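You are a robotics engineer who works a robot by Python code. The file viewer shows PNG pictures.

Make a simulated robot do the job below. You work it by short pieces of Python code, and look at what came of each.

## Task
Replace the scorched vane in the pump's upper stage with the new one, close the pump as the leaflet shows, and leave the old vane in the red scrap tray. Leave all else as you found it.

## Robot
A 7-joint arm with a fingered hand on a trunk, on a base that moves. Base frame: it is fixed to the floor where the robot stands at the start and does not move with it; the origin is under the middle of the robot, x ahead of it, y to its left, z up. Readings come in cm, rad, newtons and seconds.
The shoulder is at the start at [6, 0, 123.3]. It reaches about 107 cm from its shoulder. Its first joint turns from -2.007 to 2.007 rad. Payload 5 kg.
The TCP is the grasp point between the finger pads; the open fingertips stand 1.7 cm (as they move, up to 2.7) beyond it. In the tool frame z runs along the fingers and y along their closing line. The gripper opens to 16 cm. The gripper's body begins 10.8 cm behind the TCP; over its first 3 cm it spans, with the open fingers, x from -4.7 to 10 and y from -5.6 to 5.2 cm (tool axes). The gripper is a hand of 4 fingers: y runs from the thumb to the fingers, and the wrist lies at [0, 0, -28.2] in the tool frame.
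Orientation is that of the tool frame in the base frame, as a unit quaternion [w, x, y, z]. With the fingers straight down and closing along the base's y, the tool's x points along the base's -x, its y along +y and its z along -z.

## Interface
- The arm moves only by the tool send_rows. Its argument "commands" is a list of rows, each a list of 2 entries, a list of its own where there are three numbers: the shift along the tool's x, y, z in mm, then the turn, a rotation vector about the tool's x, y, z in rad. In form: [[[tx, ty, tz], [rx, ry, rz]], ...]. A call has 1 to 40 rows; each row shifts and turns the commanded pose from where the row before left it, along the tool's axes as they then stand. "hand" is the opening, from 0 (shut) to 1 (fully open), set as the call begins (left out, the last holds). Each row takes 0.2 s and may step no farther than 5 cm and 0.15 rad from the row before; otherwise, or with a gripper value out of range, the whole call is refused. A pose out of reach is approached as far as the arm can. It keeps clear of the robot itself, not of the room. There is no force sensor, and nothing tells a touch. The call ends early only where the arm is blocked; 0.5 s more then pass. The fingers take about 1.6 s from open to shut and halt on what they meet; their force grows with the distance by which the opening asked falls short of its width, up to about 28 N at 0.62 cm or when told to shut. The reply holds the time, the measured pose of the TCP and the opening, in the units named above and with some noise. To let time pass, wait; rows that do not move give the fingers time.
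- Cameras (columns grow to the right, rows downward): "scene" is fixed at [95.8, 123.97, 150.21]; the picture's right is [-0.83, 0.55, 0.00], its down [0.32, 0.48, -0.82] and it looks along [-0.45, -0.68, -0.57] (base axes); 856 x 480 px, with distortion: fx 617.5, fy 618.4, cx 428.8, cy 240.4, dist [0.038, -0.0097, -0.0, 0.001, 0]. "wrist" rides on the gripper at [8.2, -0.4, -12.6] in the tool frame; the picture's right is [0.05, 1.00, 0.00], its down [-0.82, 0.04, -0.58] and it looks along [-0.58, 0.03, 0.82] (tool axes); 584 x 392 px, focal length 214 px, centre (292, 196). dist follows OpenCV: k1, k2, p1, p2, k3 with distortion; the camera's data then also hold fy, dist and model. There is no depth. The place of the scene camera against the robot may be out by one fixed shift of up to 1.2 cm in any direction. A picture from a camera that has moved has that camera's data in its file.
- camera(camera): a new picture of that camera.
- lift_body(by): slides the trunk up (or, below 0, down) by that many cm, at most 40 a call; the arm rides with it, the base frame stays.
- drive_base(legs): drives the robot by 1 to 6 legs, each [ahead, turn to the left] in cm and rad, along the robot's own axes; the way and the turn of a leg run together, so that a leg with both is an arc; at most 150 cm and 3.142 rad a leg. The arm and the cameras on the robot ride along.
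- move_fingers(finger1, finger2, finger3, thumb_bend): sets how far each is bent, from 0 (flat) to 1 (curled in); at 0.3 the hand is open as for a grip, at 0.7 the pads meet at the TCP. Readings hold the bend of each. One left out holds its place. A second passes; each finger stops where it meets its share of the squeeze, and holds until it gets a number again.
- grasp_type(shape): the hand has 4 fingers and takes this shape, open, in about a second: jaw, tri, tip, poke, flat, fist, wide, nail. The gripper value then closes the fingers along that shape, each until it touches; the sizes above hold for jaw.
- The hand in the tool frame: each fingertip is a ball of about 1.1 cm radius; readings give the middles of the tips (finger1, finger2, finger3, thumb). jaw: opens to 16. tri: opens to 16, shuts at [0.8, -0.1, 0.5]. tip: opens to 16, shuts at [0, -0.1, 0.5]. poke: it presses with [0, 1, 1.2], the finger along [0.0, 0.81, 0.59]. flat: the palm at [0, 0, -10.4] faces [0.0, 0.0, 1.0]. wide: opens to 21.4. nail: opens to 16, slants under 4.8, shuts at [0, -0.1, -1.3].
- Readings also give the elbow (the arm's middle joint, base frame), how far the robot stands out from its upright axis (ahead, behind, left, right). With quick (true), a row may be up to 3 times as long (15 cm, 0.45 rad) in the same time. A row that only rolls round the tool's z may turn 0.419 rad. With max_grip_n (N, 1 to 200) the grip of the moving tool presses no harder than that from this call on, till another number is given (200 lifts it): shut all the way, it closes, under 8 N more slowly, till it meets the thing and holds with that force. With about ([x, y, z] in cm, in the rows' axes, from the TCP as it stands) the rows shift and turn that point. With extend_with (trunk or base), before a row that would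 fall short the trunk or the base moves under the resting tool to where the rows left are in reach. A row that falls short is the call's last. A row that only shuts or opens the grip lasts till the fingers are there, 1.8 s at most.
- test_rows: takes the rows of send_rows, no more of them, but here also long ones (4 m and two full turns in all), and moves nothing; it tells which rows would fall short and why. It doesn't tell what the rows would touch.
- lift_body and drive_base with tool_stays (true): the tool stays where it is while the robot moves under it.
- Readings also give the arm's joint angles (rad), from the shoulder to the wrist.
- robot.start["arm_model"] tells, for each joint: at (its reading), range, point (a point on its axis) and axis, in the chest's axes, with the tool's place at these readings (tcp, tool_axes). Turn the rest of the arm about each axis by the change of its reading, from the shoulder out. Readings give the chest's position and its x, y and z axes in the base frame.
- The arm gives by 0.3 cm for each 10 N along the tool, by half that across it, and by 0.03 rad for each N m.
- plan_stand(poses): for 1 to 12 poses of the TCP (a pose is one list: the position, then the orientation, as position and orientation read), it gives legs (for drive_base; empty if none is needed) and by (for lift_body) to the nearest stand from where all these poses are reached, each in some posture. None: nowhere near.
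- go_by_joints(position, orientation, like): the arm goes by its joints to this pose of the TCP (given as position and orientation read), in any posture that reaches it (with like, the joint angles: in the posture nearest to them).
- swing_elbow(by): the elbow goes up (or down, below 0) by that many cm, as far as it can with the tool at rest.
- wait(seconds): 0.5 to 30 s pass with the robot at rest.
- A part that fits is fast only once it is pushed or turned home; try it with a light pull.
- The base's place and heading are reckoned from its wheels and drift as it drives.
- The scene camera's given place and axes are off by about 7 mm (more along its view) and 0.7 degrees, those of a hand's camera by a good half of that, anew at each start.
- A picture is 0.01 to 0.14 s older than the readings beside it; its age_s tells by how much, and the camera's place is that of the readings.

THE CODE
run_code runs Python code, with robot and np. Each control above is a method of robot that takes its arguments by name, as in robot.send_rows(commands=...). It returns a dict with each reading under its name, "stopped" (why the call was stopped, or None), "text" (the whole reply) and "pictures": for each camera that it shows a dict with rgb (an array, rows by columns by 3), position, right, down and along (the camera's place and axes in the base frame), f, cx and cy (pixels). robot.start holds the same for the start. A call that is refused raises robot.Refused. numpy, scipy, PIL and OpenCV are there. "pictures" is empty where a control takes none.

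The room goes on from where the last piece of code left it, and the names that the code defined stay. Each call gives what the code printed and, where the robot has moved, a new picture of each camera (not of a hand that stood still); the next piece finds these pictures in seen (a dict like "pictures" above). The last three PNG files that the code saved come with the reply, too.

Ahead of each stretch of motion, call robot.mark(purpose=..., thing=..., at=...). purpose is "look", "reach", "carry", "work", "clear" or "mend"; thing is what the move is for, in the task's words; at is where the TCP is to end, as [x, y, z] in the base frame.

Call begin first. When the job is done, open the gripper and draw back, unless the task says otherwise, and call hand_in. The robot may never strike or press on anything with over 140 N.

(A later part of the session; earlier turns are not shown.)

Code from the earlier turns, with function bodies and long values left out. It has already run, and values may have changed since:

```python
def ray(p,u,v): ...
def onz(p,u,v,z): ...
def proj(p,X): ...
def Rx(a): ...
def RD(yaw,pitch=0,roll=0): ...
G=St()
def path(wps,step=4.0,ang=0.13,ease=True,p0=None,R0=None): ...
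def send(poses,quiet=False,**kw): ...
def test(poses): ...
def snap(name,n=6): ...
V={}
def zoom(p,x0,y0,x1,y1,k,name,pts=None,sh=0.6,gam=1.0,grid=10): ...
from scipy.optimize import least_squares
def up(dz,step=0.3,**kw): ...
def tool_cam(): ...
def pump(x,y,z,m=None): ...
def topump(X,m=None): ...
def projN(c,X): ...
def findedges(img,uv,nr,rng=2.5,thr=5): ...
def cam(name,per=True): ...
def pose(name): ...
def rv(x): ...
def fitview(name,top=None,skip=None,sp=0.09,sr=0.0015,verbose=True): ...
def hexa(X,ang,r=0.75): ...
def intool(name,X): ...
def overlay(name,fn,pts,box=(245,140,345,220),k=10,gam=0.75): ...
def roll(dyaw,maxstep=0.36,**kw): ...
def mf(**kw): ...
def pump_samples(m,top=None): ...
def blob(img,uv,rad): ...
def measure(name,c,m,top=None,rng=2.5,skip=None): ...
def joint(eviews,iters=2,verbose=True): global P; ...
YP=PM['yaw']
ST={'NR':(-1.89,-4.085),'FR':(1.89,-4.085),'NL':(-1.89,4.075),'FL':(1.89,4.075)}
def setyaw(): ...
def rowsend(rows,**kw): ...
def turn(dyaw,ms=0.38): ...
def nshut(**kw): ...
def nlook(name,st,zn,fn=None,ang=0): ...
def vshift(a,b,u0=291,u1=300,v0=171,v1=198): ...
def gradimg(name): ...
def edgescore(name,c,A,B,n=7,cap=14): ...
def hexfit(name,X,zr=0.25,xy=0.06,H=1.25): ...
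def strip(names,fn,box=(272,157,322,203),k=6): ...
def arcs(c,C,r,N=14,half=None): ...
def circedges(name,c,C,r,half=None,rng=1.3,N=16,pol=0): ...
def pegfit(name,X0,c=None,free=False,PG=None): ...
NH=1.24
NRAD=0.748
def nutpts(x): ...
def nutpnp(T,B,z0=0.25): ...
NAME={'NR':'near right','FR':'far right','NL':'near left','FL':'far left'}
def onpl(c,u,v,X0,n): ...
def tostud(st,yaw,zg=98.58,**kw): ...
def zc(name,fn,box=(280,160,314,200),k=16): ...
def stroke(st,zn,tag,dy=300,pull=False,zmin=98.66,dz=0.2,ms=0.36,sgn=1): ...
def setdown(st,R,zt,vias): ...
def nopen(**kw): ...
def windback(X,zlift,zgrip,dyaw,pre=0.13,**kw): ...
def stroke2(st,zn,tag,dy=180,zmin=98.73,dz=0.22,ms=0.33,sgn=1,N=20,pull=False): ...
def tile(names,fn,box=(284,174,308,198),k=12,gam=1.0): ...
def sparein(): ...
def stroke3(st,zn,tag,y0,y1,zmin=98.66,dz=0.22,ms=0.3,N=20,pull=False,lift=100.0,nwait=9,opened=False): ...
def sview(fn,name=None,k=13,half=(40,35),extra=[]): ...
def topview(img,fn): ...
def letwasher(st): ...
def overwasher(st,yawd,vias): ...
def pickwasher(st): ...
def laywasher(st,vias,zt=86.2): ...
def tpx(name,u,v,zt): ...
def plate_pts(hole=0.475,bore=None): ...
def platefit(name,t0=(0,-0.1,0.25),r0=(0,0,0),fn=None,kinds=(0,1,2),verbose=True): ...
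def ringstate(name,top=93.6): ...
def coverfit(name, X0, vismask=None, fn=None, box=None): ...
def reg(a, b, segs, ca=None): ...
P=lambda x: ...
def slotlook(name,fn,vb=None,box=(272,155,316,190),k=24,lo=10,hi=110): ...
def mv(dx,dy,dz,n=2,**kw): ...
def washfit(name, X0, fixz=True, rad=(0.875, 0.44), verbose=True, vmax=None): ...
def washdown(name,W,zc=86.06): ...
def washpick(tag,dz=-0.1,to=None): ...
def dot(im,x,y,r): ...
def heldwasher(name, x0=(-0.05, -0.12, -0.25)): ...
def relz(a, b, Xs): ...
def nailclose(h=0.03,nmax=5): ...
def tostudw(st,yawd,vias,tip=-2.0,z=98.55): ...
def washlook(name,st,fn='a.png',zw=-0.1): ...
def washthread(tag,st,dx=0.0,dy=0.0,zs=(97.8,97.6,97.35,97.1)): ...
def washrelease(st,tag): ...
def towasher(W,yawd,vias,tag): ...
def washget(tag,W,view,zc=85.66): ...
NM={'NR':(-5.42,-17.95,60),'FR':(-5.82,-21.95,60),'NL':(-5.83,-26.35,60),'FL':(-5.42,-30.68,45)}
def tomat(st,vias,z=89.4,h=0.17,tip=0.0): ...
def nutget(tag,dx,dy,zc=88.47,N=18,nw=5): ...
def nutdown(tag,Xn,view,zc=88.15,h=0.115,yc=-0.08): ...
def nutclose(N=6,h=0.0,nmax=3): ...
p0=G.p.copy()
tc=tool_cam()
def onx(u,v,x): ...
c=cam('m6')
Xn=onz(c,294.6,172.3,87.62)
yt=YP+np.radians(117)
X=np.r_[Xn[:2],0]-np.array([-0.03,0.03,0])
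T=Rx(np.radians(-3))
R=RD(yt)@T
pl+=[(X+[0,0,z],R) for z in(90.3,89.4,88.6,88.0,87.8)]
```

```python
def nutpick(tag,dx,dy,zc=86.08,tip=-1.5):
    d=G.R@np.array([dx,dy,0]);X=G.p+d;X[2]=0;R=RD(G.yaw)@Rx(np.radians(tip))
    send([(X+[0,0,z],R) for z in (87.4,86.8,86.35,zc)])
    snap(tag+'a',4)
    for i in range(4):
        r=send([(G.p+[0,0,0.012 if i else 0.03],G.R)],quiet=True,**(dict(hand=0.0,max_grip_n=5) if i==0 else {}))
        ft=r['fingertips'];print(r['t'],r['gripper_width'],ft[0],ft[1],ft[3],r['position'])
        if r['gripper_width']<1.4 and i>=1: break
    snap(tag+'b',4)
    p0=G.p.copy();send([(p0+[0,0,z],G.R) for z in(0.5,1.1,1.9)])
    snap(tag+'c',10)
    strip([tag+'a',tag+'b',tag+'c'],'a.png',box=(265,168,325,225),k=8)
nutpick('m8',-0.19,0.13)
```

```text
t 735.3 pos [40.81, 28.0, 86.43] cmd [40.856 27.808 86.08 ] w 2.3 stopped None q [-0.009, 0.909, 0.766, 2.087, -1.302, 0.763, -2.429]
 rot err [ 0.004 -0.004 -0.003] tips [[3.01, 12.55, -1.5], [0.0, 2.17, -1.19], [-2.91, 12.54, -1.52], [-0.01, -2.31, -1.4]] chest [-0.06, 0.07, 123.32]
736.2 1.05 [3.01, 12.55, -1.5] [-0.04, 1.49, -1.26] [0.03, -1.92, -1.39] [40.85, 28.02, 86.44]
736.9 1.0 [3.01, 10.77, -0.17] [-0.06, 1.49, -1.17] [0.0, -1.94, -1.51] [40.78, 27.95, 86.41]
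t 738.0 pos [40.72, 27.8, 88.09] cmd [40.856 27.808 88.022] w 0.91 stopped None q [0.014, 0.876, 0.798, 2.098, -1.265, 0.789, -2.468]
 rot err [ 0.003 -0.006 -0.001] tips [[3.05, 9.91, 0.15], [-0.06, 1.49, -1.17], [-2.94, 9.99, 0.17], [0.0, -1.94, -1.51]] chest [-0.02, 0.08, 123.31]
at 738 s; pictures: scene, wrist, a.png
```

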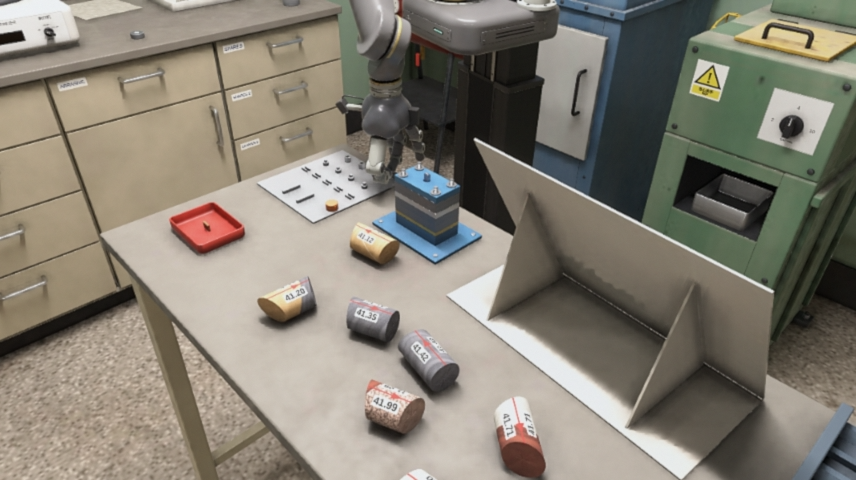

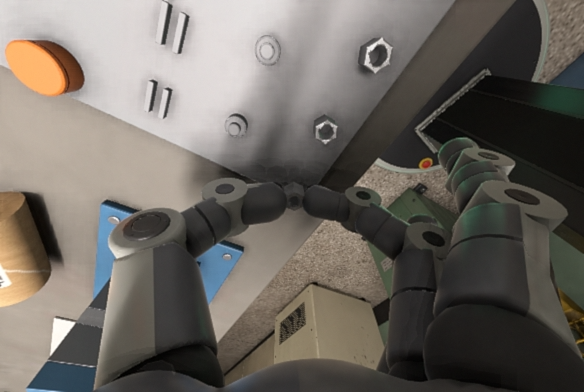

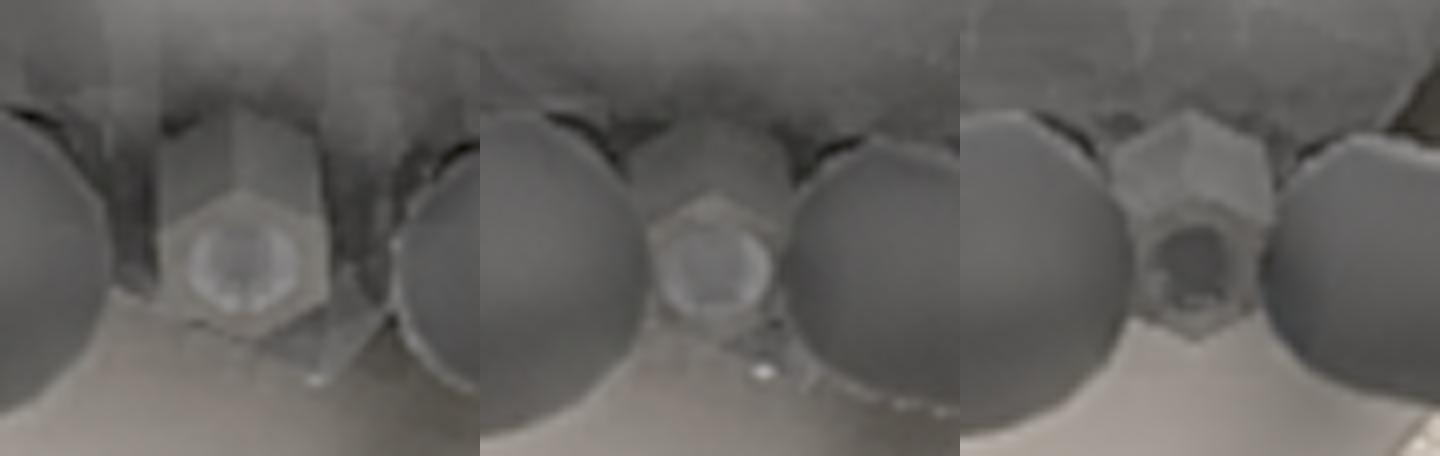

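```python
NB=np.array([0.0,-0.15,0.0])
def nuttostud(st,yawd,vias,tip=-1.5,z=98.3):
    yt=YP+np.radians(yawd);R=RD(yt)@Rx(np.radians(tip));y0=G.yaw
    X=pump(*ST[st],0)-R@NB-np.array([0.0,0.05,0]);X[2]=0
    robot.mark(purpose='carry',thing=NAME[st]+' nut',at=[float(x) for x in X+[0,0,97.6]])
    pl=path([(pump(*v[:3]),RD(y0+(yt-y0)*v[3])@Rx(np.radians(tip))) for v in vias]+[(X+[0,0,100.0],R),(X+[0,0,z],R)],step=2.6,ang=0.12)
    send(pl);G.yaw=yt
nuttostud('NR',55,[(-6.0,-17.3,93,0.1),(-5.2,-13.5,99.5,0.5),(-3.0,-7.0,101.2,0.9)])
snap('m9',14);fitview('m9',top=96.8);c=cam('m9');print(intool('m9',pump(*ST['NR'],98.0)))
a=np.linspace(0,2*np.pi,20,endpoint=False)
zoom(V['m9'],272,165,318,217,18,'a.png',[tuple(proj(c,pump(ST['NR'][0]+0.875*np.cos(x),ST['NR'][1]+0.875*np.sin(x),96.97))) for x in a]+[tuple(proj(c,pump(ST['NR'][0]+0.395*np.cos(x),ST['NR'][1]+0.395*np.sin(x),96.97)))+((255,0,0),) for x in a],gam=0.7,grid=5)
```

```text
t 740.8 pos [42.54, 41.68, 98.48] cmd [42.599 41.908 98.3  ] w 0.9 stopped None q [-0.244, 0.791, 0.801, 1.763, -0.953, 1.045, -1.655]
 rot err [-0.003 -0.002 -0.003] tips [[3.05, 9.91, 0.15], [-0.06, 1.49, -1.17], [-2.92, 10.03, 0.08], [0.0, -1.94, -1.51]] chest [-0.04, 0.07, 123.27]
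m9 n 130 med 0.12 tcp(pump) [-2.096 -4.171 98.406] -cmd [-0.052 -0.134  0.106] -prior [-0.019  0.097 -0.091] sd [0.031 0.033 0.049]
[-0.188 -0.131  0.402]
at 741 s; pictures: scene, wrist, a.png
```

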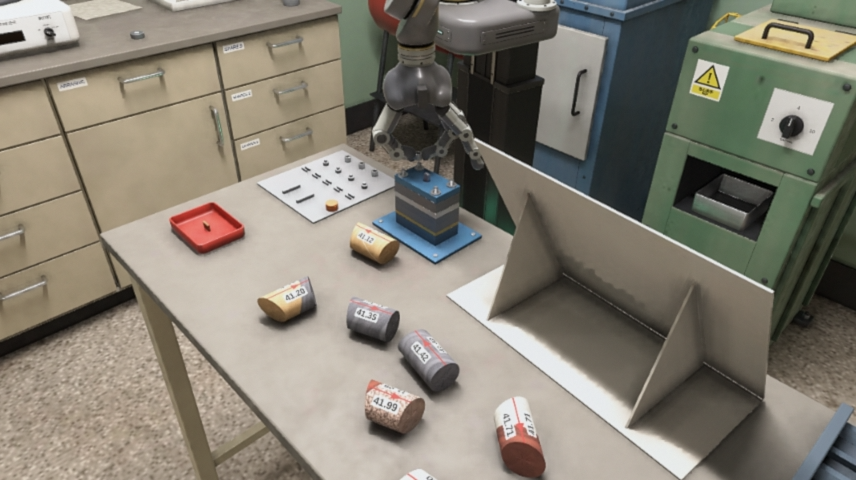

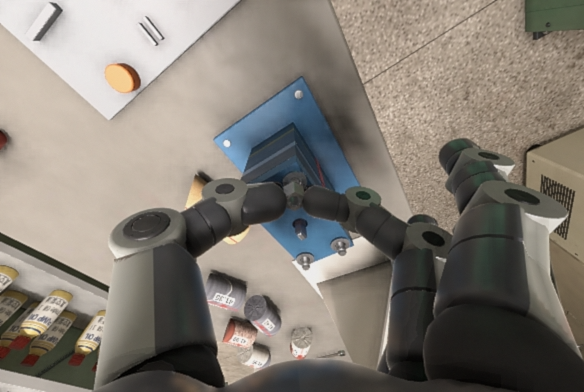

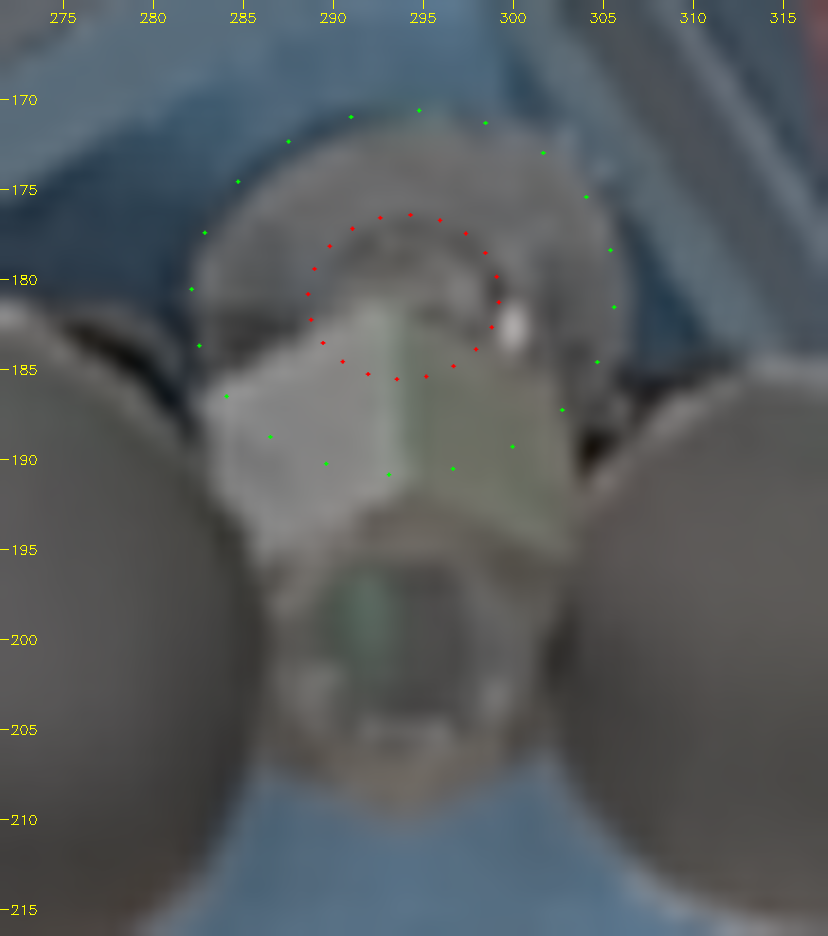

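```python
x=nutpnp({0:(294.0,191.6),3:(293.9,210.3)},{0:(293.2,180.6),5:(282.9,186.6),1:(302.7,185.4)},z0=-1.2)
def nutauto(name,x0,zs=0.08,verbose=True,rh=0.40):
    # held nut in the tool frame, from its edges
    tc=tool_cam();img=V[name]['rgbf'];x=np.array(x0,float);t=np.array([.2,.35,.5,.65,.8])
    def pts(x):
        T_,B_,R=nutpts(x);E=[(T_[5],T_[0]),(T_[0],T_[1]),(B_[5],B_[0]),(B_[0],B_[1]),(T_[0],B_[0]),(T_[2],T_[3]),(T_[3],T_[4]),(B_[5],(T_[5]+B_[5])/2),(B_[1],(T_[1]+B_[1])/2)]
        X=np.vstack([a+(b-a)*t[:,None] for a,b in E]);D=np.vstack([np.tile((b-a)/np.linalg.norm(b-a),(len(t),1)) for a,b in E]);return X,D
    for rng in(2.0,1.3,1.0):
        X,D=pts(x);uv=projN(tc,X);d=projN(tc,X+0.01*D)-uv;d/=np.linalg.norm(d,axis=1)[:,None];nr=np.c_[-d[:,1],d[:,0]]
        off,ok=findedges(img,uv,nr,rng,thr=3);q=(uv+off[:,None]*nr)[ok]
        f=lambda y:np.r_[((projN(tc,pts(y)[0][ok])-q)*nr[ok]).sum(1)/0.5,(y[2]-x0[2])/zs,y[3:5]/0.15]
        sol=least_squares(f,x,loss='soft_l1',f_scale=0.7,x_scale=0.1);x=sol.x
    T_,B_,R=nutpts(x)
    if verbose: print(name,'top',x[:3],'tilt/spin deg',np.degrees(x[3:]),'bottom',B_.mean(0),'n',ok.sum(),'med',np.median(np.abs(sol.fun[:-3]*.5)).round(2))
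    return x,B_.mean(0),[tuple(proj(tc,p)) for p in np.r_[T_,B_[[5,0,1]]]]
for n in['m9','m8c','m8a']:
    x,b,pp=nutauto(n,[0,-0.1,-1.2,0,0,0])
x,b,pp=nutauto('m9',[0,-0.1,-1.2,0,0,0]);zoom(V['m9'],272,165,318,217,18,'a.png',pp,gam=0.7,grid=5)
print(washfit('m9',pump(*ST['NR'],96.97),rad=(0.875,)))
```

```text
top [-0.047 -0.18  -1.296] tilt deg [ 3.094  0.394 -3.227] bottom [-0.039 -0.247 -0.058] res 0.5
m9 top [-0.039 -0.119 -1.257] tilt/spin deg [-4.89   7.269 -8.053] bottom [ 0.118 -0.014 -0.032] n 32 med 0.17
m8c top [-0.108 -0.174 -1.218] tilt/spin deg [ 2.955  0.391 -3.403] bottom [-0.1   -0.238  0.02 ] n 42 med 0.07
m8a top [-0.039 -0.116 -1.246] tilt/spin deg [ 1.369 -0.288 -8.321] bottom [-0.045 -0.146 -0.006] n 44 med 0.13
m9 top [-0.039 -0.119 -1.257] tilt/spin deg [-4.89   7.269 -8.053] bottom [ 0.118 -0.014 -0.032] n 32 med 0.17
m9 washer [-1.887 -3.989 96.97 ] n 20 med 0.29
[42.721 41.99  96.97 ]
at 741 s; pictures: a.png
```

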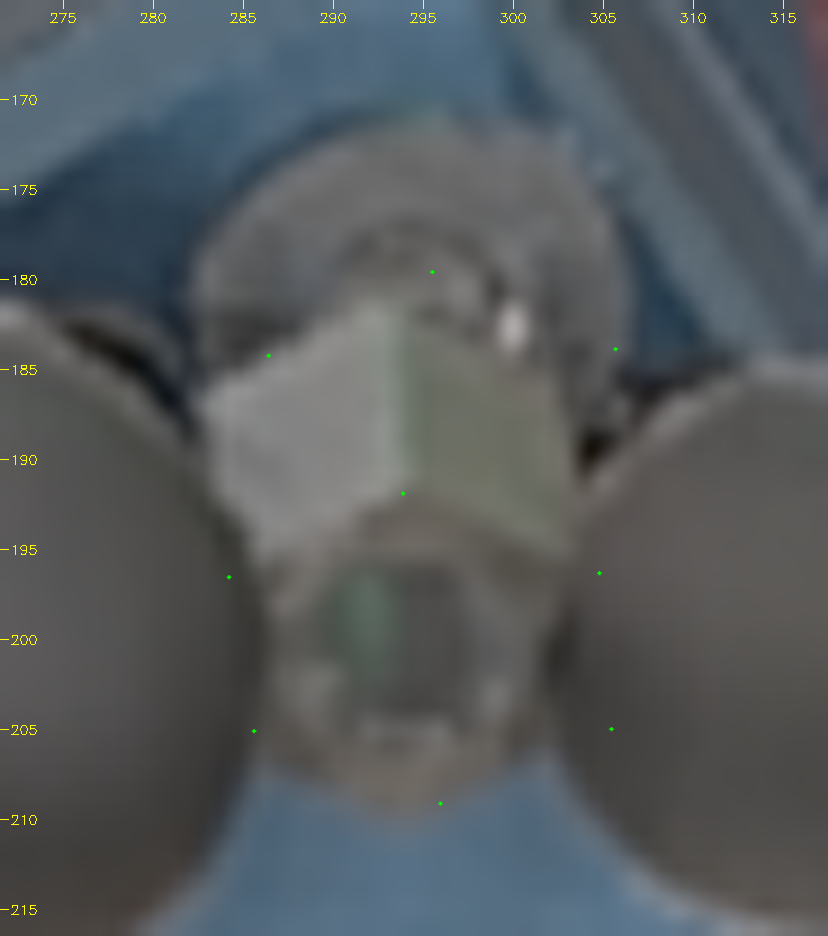

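```python
def nutcheck(name,st,x0,fn='a.png'):
    snap(name,12);fitview(name,top=96.8);c=cam(name)
    x,b,pp=nutauto(name,x0);s=intool(name,pump(*ST[st],97.9));a=np.linspace(0,2*np.pi,20,endpoint=False)
    pp+=[tuple(proj(c,pump(ST[st][0]+r*np.cos(q),ST[st][1]+r*np.sin(q),96.97)))+((255,0,0),) for q in a for r in(0.395,0.875)]
    zoom(V[name],272,165,318,217,18,fn,pp,gam=0.7,grid=5)
    t,R=pose(name);print('stud in tool',s,'to go',s[:2]-b[:2],'nut top z',(t+R@x[:3])[2]);return x
def nutlower(dx,dy,zs,tip=None):
    d=G.R@np.array([dx,dy,0]);X=G.p+d;X[2]=0;R=G.R if tip is None else RD(G.yaw)@Rx(np.radians(tip))
    return send([(X+[0,0,z],R) for z in zs])
nutlower(-0.17,0.14,(98.1,97.98),tip=-3)
XH=nutcheck('ma','NR',[-0.07,-0.18,-1.25,np.radians(3),0,np.radians(-3)])
```

```text
t 741.6 pos [42.51, 42.19, 98.14] cmd [42.543 42.122 97.98 ] w 0.9 stopped None q [-0.234, 0.81, 0.81, 1.749, -0.939, 1.044, -1.672]
 rot err [-0.003 -0.007 -0.003] tips [[3.05, 9.91, 0.15], [-0.02, 1.29, -1.23], [-2.98, 10.14, 0.21], [-0.02, -1.89, -1.39]] chest [-0.03, 0.07, 123.27]
ma n 131 med 0.11 tcp(pump) [-2.088 -3.757 98.077] -cmd [-0.061  0.062  0.097] -prior [-0.003  0.09  -0.035] sd [0.023 0.034 0.049]
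ma top [-0.057 -0.194 -1.288] tilt/spin deg [ 2.07  -0.034 -1.3  ] bottom [-0.058 -0.238 -0.049] n 45 med 0.11
stud in tool [ 0.157 -0.359  0.157] to go [ 0.215 -0.121] nut top z 99.35353010845284
at 742 s; pictures: scene, wrist, a.png
```

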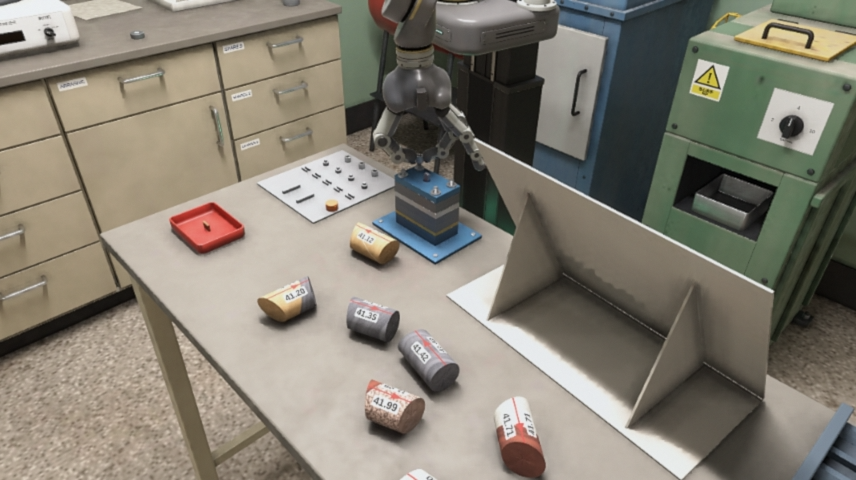

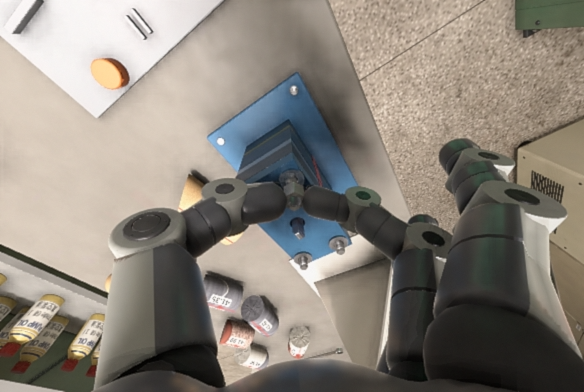

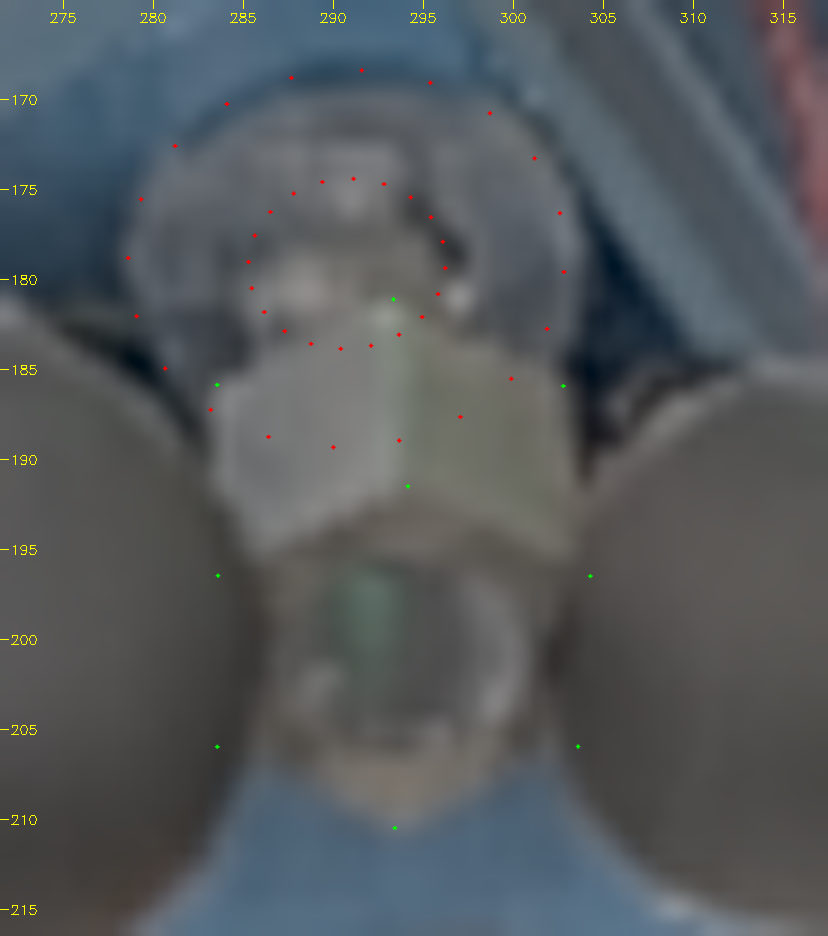

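```python
nutlower(0.13,-0.08,(97.92,),tip=-2.5)
XH=nutcheck('mb','NR',XH)
```

```text
t 742.0 pos [42.61, 41.96, 98.06] cmd [42.561 41.97  97.92 ] w 0.9 stopped None q [-0.237, 0.806, 0.806, 1.752, -0.944, 1.042, -1.665]
 rot err [-0.005 -0.01  -0.003] tips [[3.05, 9.91, 0.15], [-0.02, 1.29, -1.23], [-3.03, 9.97, 0.24], [-0.02, -1.89, -1.39]] chest [-0.04, 0.08, 123.27]
mb n 131 med 0.12 tcp(pump) [-2.015 -3.898 98.054] -cmd [0.018 0.088 0.134] -prior [-0.037  0.149 -0.007] sd [0.025 0.034 0.046]
mb top [-0.024 -0.229 -1.305] tilt/spin deg [-0.316 -0.348 -0.186] bottom [-0.031 -0.223 -0.065] n 44 med 0.16
stud in tool [ 0.083 -0.216  0.144] to go [0.114 0.006] nut top z 99.34771465777418
at 742 s; pictures: scene, wrist, a.png
```

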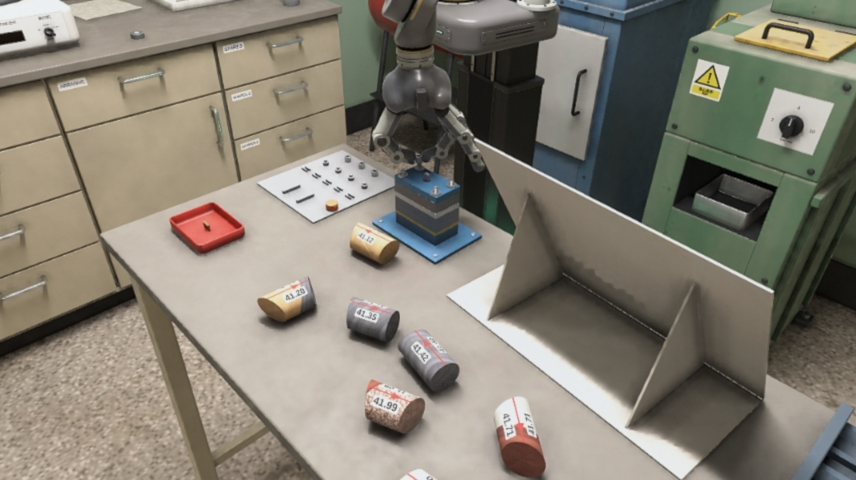

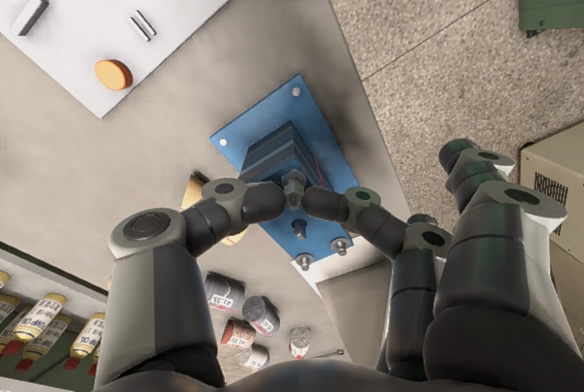

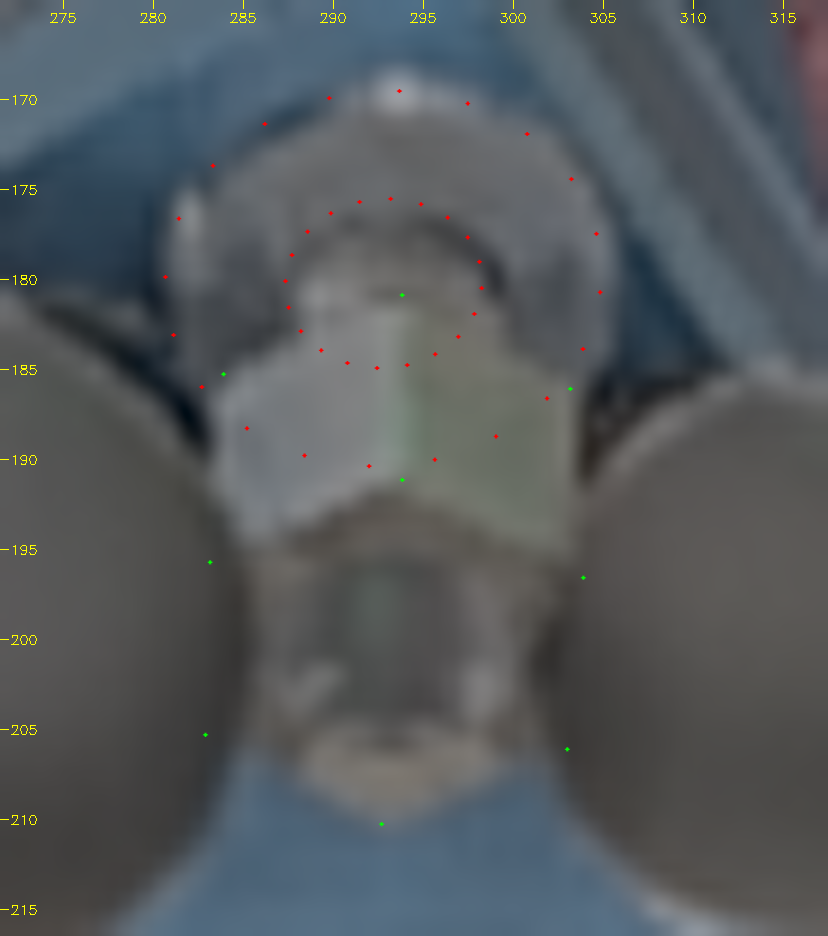

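```python
nutlower(0.02,0.01,(97.75,97.58,97.42),tip=-1.0)
XH=nutcheck('mc','NR',XH)
```

```text
t 742.9 pos [42.46, 42.05, 97.48] cmd [42.544 41.956 97.42 ] w 0.9 stopped None q [-0.262, 0.803, 0.785, 1.761, -0.965, 1.031, -1.634]
 rot err [-0.002 -0.003 -0.004] tips [[3.05, 9.91, 0.15], [-0.02, 1.29, -1.23], [-3.03, 9.97, 0.24], [-0.02, -1.89, -1.39]] chest [-0.04, 0.09, 123.27]
mc n 125 med 0.1 tcp(pump) [-2.102 -3.951 97.522] -cmd [-0.041  0.034  0.102] -prior [ 0.005  0.027 -0.019] sd [0.02  0.031 0.046]
mc top [-0.042 -0.238 -1.328] tilt/spin deg [-0.748 -4.364 -0.601] bottom [-0.136 -0.222 -0.092] n 40 med 0.1
stud in tool [-0.011 -0.243 -0.383] to go [ 0.125 -0.022] nut top z 98.84481797961658
at 743 s; pictures: scene, wrist, a.png
```

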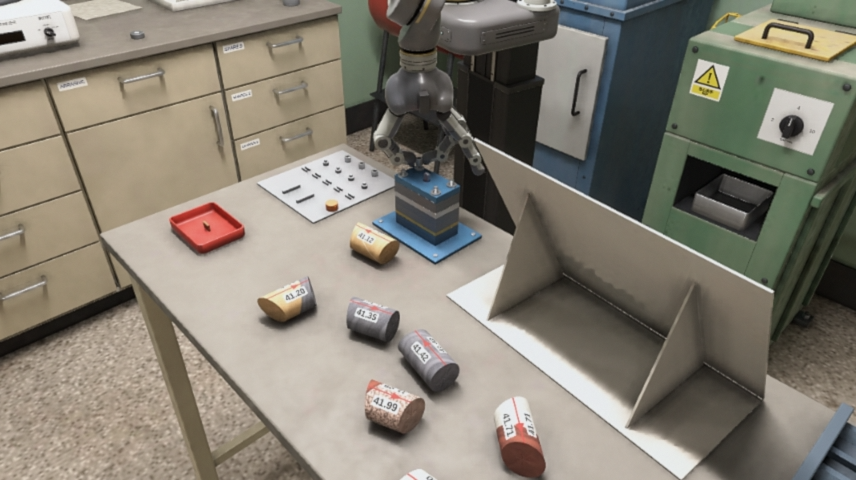

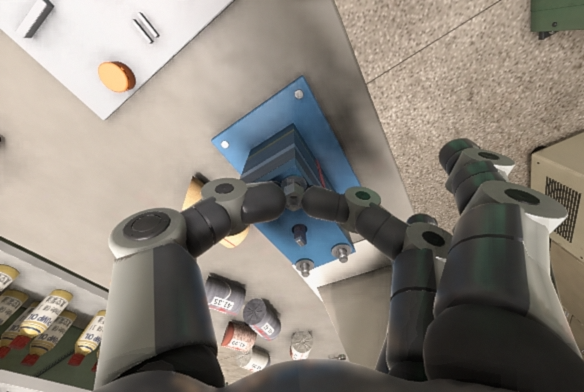

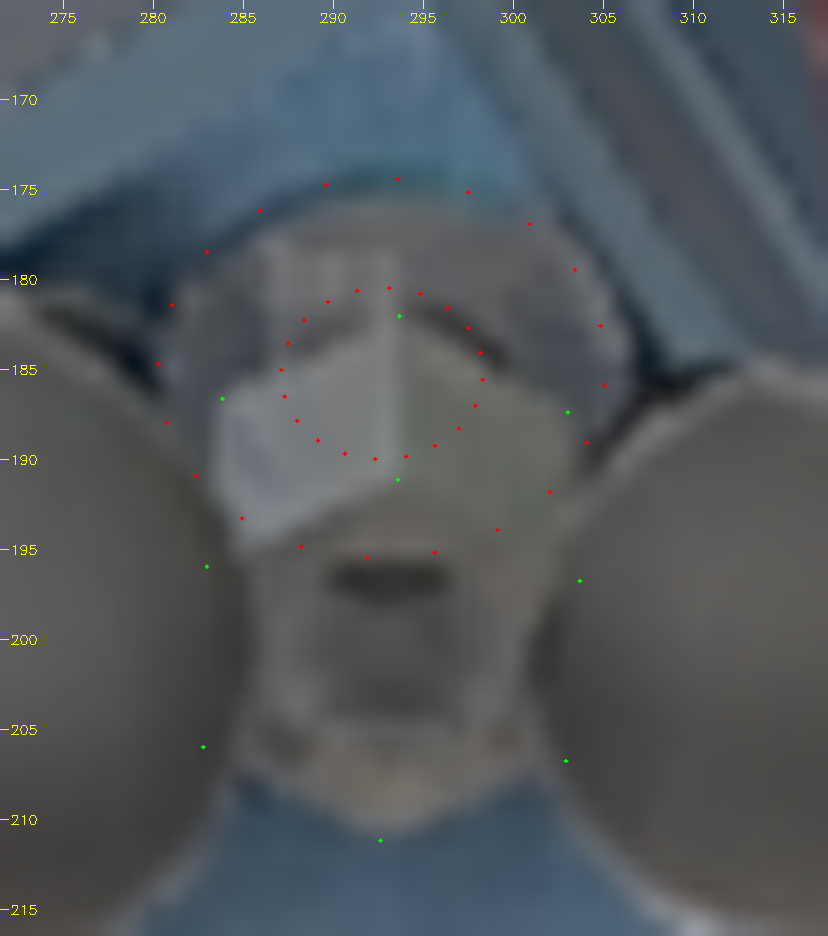

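```python
def startturn(A,nt,y1,tips,dz=-0.12,ms=0.14):
    # turn about the upright axis through A (commanded place of the nut's top); nt: the nut's top in the tool
    y0=np.degrees(G.yaw-YP);n=int(np.ceil(np.radians(abs(y1-y0))/ms))+1;w=np.ones(n);w[0]=0.5;w[-1]=0.5;u=np.cumsum(w)/w.sum();pl=[]
    for s in u:
        y=y0+(y1-y0)*s;R=RD(YP+np.radians(y))@Rx(np.radians(np.interp(-y,[-q[0] for q in tips],[q[1] for q in tips])))
        pl.append((A+[0,0,dz*s]-R@nt,R))
    r=send(pl);G.yaw=YP+np.radians(y1);return r
robot.mark(purpose='work',thing='near right nut',at=[float(x) for x in pump(*ST['NR'],97.45)])
r=mf(finger1=0,finger3=0);print(r['fingertips'],r.get('finger_bends'))
snap('md',6);x,b,pp=nutauto('md',XH)
zoom(V['md'],272,165,318,217,14,'a.png',pp,gam=0.7,grid=5)
```

```text
[[2.97, 10.95, -0.29], [-0.02, 1.29, -1.23], [-3.0, 10.94, -0.24], [-0.02, -1.89, -1.39]] None
md top [-0.052 -0.236 -1.309] tilt/spin deg [-1.918 -3.389 -0.458] bottom [-0.125 -0.194 -0.072] n 42 med 0.1
at 744 s; pictures: scene, wrist, a.png
```

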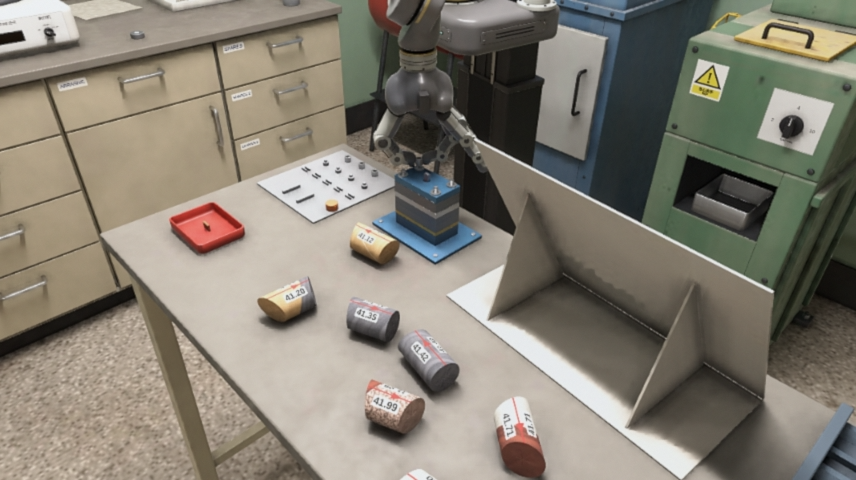

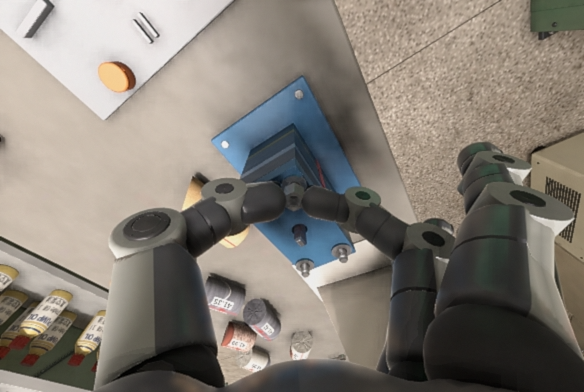

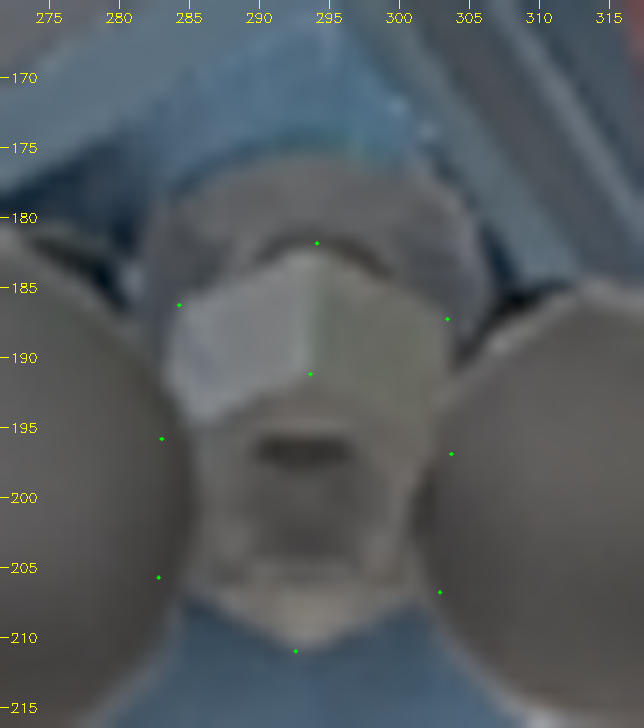

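```python
A=G.p+G.R@np.array([-0.125,-0.21,-1.3]);nt=np.array([-0.05,-0.236,-1.3]);print(topump(A))
startturn(A,nt,-175,[(55,-1.5),(20,-4),(-55,-4),(-110,-2.5),(-175,-2)],dz=-0.14)
XH=nutcheck('me','NR',[-0.05,-0.236,-1.3,0.03,0,0])
```

```text
[-1.805 -4.023 98.716]
t 750.4 pos [42.74, 41.75, 97.43] cmd [42.929 41.713 97.285] w 13.03 stopped None q [-0.915, 0.653, -0.07, 1.742, -0.211, 0.895, 1.913]
 rot err [ 0.003 -0.002 -0.001] tips [[2.93, 12.27, -1.29], [-0.04, 1.28, -1.26], [-2.96, 12.36, -1.33], [-0.02, -1.89, -1.39]] chest [-0.03, 0.08, 123.33]
me n 135 med 0.11 tcp(pump) [-1.79  -4.236 97.396] -cmd [-0.069  0.052  0.111] -prior [-0.045  0.088 -0.06 ] sd [0.015 0.02  0.035]
me top [-0.111 -0.139 -1.243] tilt/spin deg [ 5.425 -4.532 -1.671] bottom [-0.209 -0.256 -0.012] n 27 med 0.09
stud in tool [-0.088 -0.141 -0.509] to go [0.121 0.115] nut top z 98.63293582329449
at 750 s; pictures: scene, wrist, a.png
```

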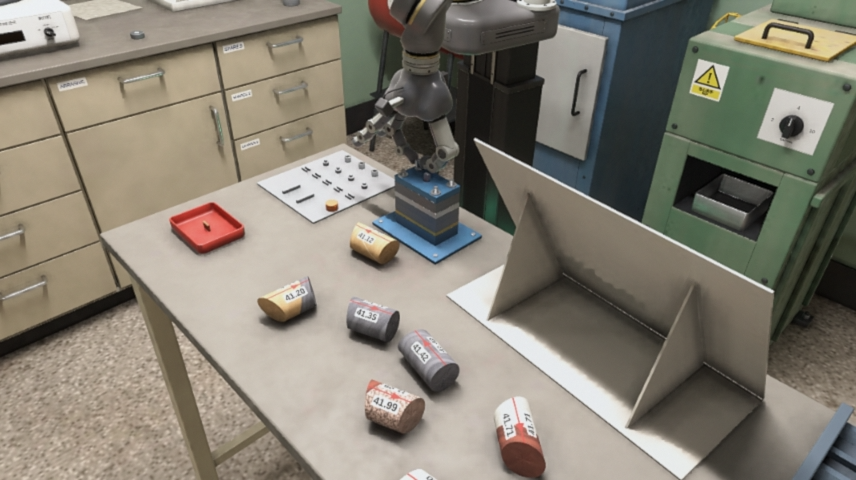

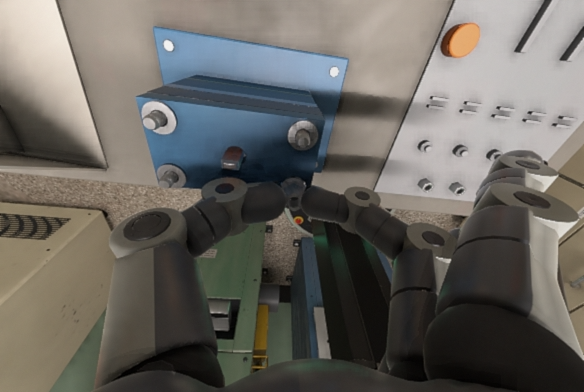

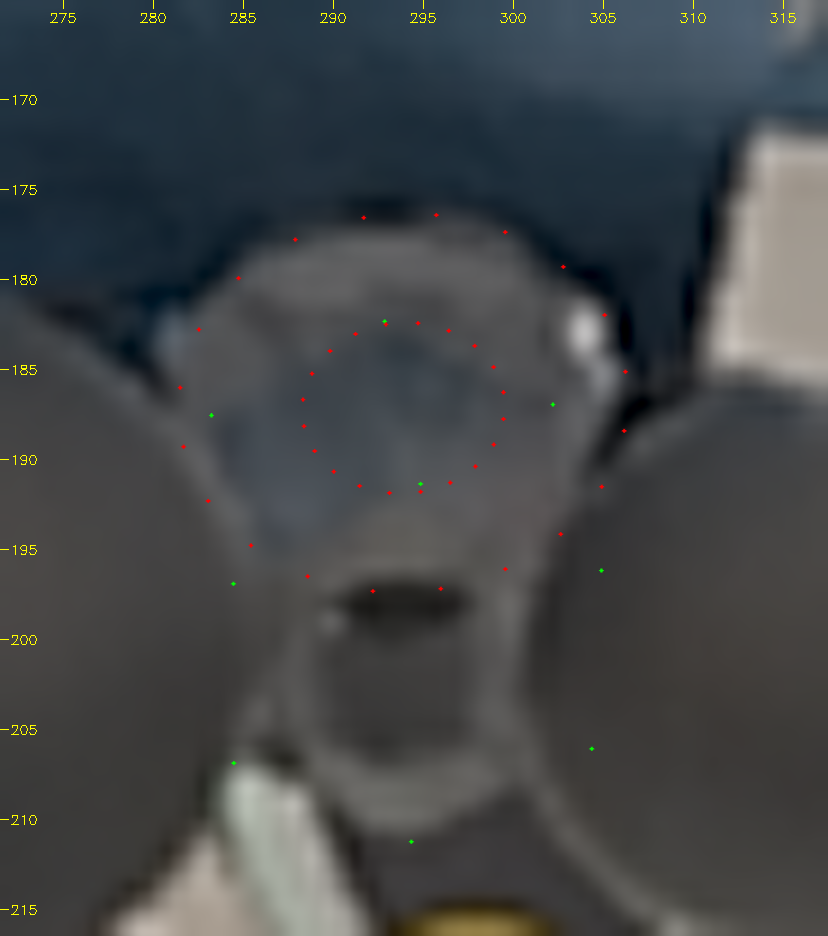

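```python
up(0.3,0.3)
x=nutcheck('mf','NR',[-0.05,-0.2,-1.2,0.03,0,0],'b.png')
strip(['me','mf'],'a.png',box=(272,165,318,217),k=12)
print(vshift('me','mf',288,300,190,212))
```

```text
t 750.9 pos [42.83, 41.73, 97.6] cmd [42.929 41.713 97.585] w 13.01 stopped None q [-0.915, 0.649, -0.07, 1.744, -0.213, 0.897, 1.909]
 rot err [ 0.003 -0.    -0.003] tips [[2.93, 12.27, -1.29], [0.0, 1.24, -1.22], [-2.96, 12.36, -1.33], [-0.02, -1.89, -1.39]] chest [-0.03, 0.08, 123.33]
mf n 136 med 0.11 tcp(pump) [-1.805 -4.222 97.627] -cmd [-0.086  0.063  0.042] -prior [-0.002  0.036  0.059] sd [0.015 0.018 0.03 ]
mf top [-0.087 -0.182 -1.108] tilt/spin deg [ 1.619 -0.655 -7.162] bottom [-0.101 -0.217  0.132] n 30 med 0.09
stud in tool [-0.073 -0.134 -0.278] to go [0.028 0.083] nut top z 98.72740531549614
[ 0.93 -1.9  -0.5 ]
at 751 s; pictures: scene, wrist, b.png, a.png
```

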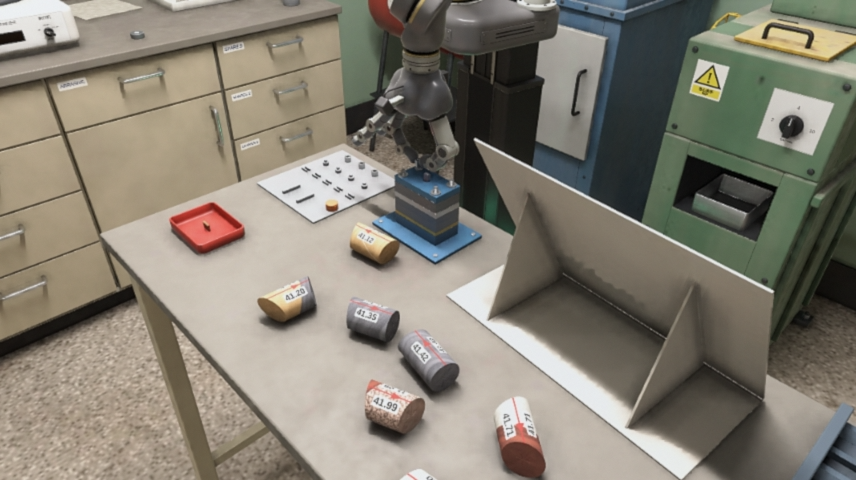

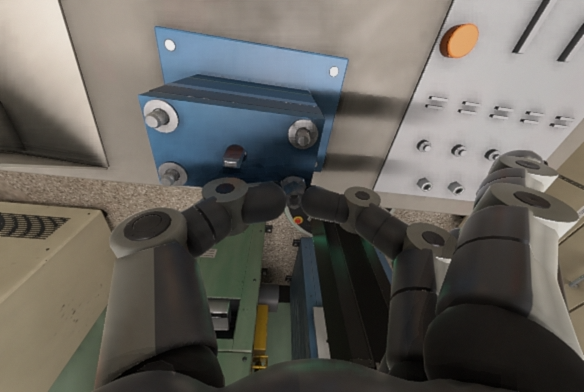

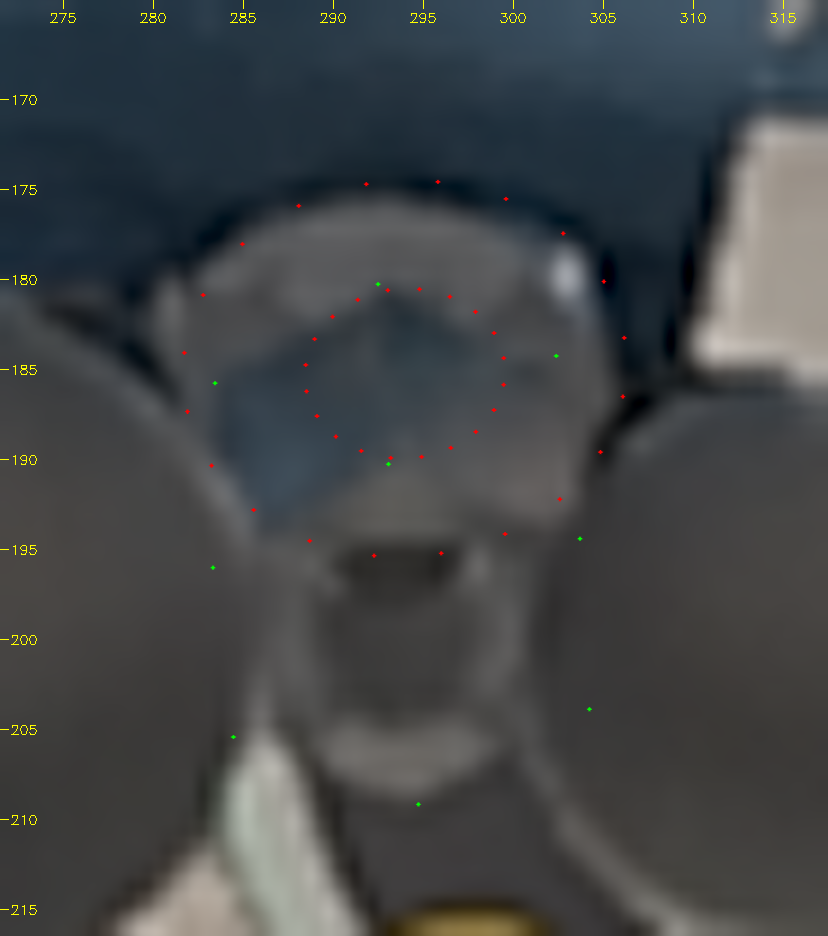

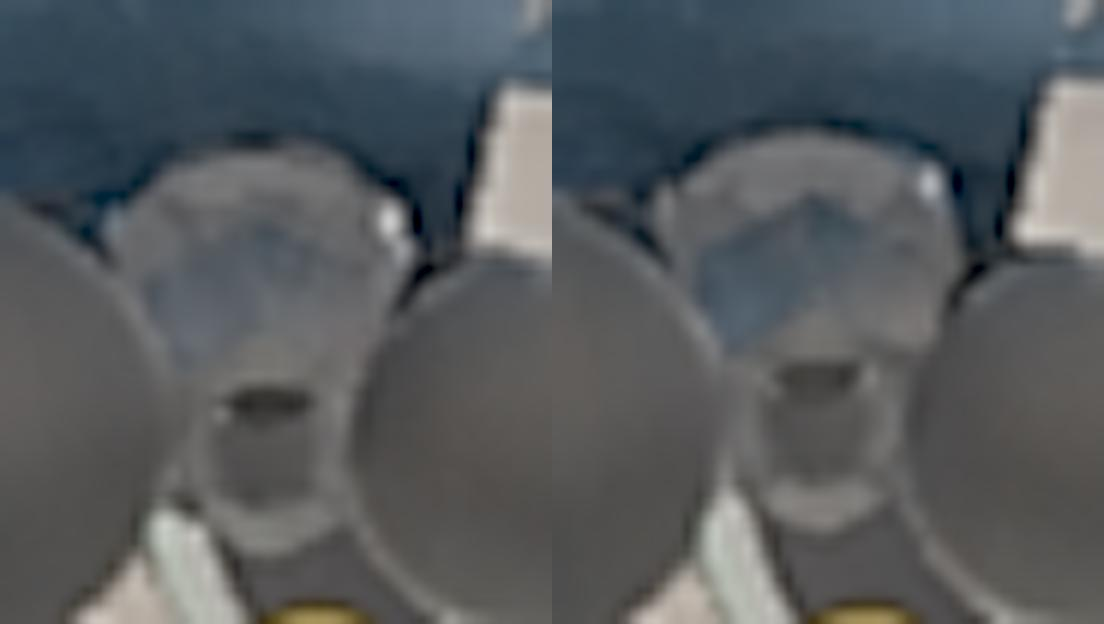

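```python
def nutleave(st):
    robot.mark(purpose='clear',thing=NAME[st]+' nut',at=[float(x) for x in G.p+[0,0,2.5]])
    send([(G.p+[0,0,0.02],G.R),(G.p+[0,0,0.04],G.R)],hand=0.145,max_grip_n=10,quiet=True);print('w',G.last['gripper_width'],G.last['fingertips'])
def tomatn(st,yawd,vias,tag,lift=True):
    x,y,hx=NM[st];yt=YP+np.radians(yawd);T=Rx(np.radians(-1.5));R=RD(yt)@T;Xn=pump(x,y,87.62);X=Xn+R@np.array([0,0.12,0])-np.array([0,0.03,0]);X[2]=0;y0=G.yaw
    robot.mark(purpose='reach',thing=NAME[st]+' nut',at=[float(v) for v in X+[0,0,86.4]])
    p0=G.p.copy();pl=[(p0+[0,0,0.6],G.R),(p0+[0,0,1.7],G.R)] if lift else []
    pl+=path([(pump(*v[:3]),RD(y0+(yt-y0)*v[3])@T) for v in vias]+[(X+[0,0,90.5],R),(X+[0,0,87.85],R)],step=3.0,ang=0.145,p0=pl[-1][0] if lift else None)
    send(pl,hand=0.145,max_grip_n=10);G.yaw=yt
    snap(tag,10);c=cam(tag);w=intool(tag,Xn);print('expected',w)
    x,b,pp=nutauto(tag,[w[0],w[1],w[2],np.radians(1.5),0,np.radians(((yawd-hx+30)%60)-30)])
    a=np.linspace(0,2*np.pi,10,endpoint=False)
    pp+=[tuple(proj(c,pump(-0.96+0.35*np.cos(q),py+0.35*np.sin(q),87.75)))+((255,0,0),) for q in a for py in(-19.35,-23.8,-28.25,-32.7)]
    zoom(V[tag],190,130,340,235,7,'a.png',pp,gam=0.7);zoom(V[tag],270,165,322,212,14,'b.png',pp,gam=0.7);return x
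nutleave('NR')
xm=tomatn('FL',92,[(-2.4,-6.0,101.3,0.08),(-4.2,-16,101,0.5),(-5.2,-27,96.5,0.88)],'mg')
```

```text
w 2.31 [[3.03, 12.21, -1.27], [0.0, 2.2, -1.15], [-3.05, 12.52, -1.51], [0.02, -2.48, -1.37]]
t 760.3 pos [43.71, 15.23, 88.06] cmd [43.802 15.038 87.85 ] w 2.31 stopped None q [0.211, 0.756, 0.651, 2.211, -1.112, 0.606, -2.307]
 rot err [-0.003 -0.007  0.001] tips [[3.01, 12.21, -1.18], [0.0, 2.2, -1.15], [-3.05, 12.52, -1.51], [0.02, -2.48, -1.37]] chest [-0.01, 0.05, 123.25]
expected [ 0.15  -0.198  0.323]
mg top [ 0.057 -0.205  0.298] tilt/spin deg [  1.01   -2.012 -12.734] bottom [ 0.013 -0.226  1.537] n 33 med 0.08
at 760 s; pictures: scene, wrist, a.png, b.png
```

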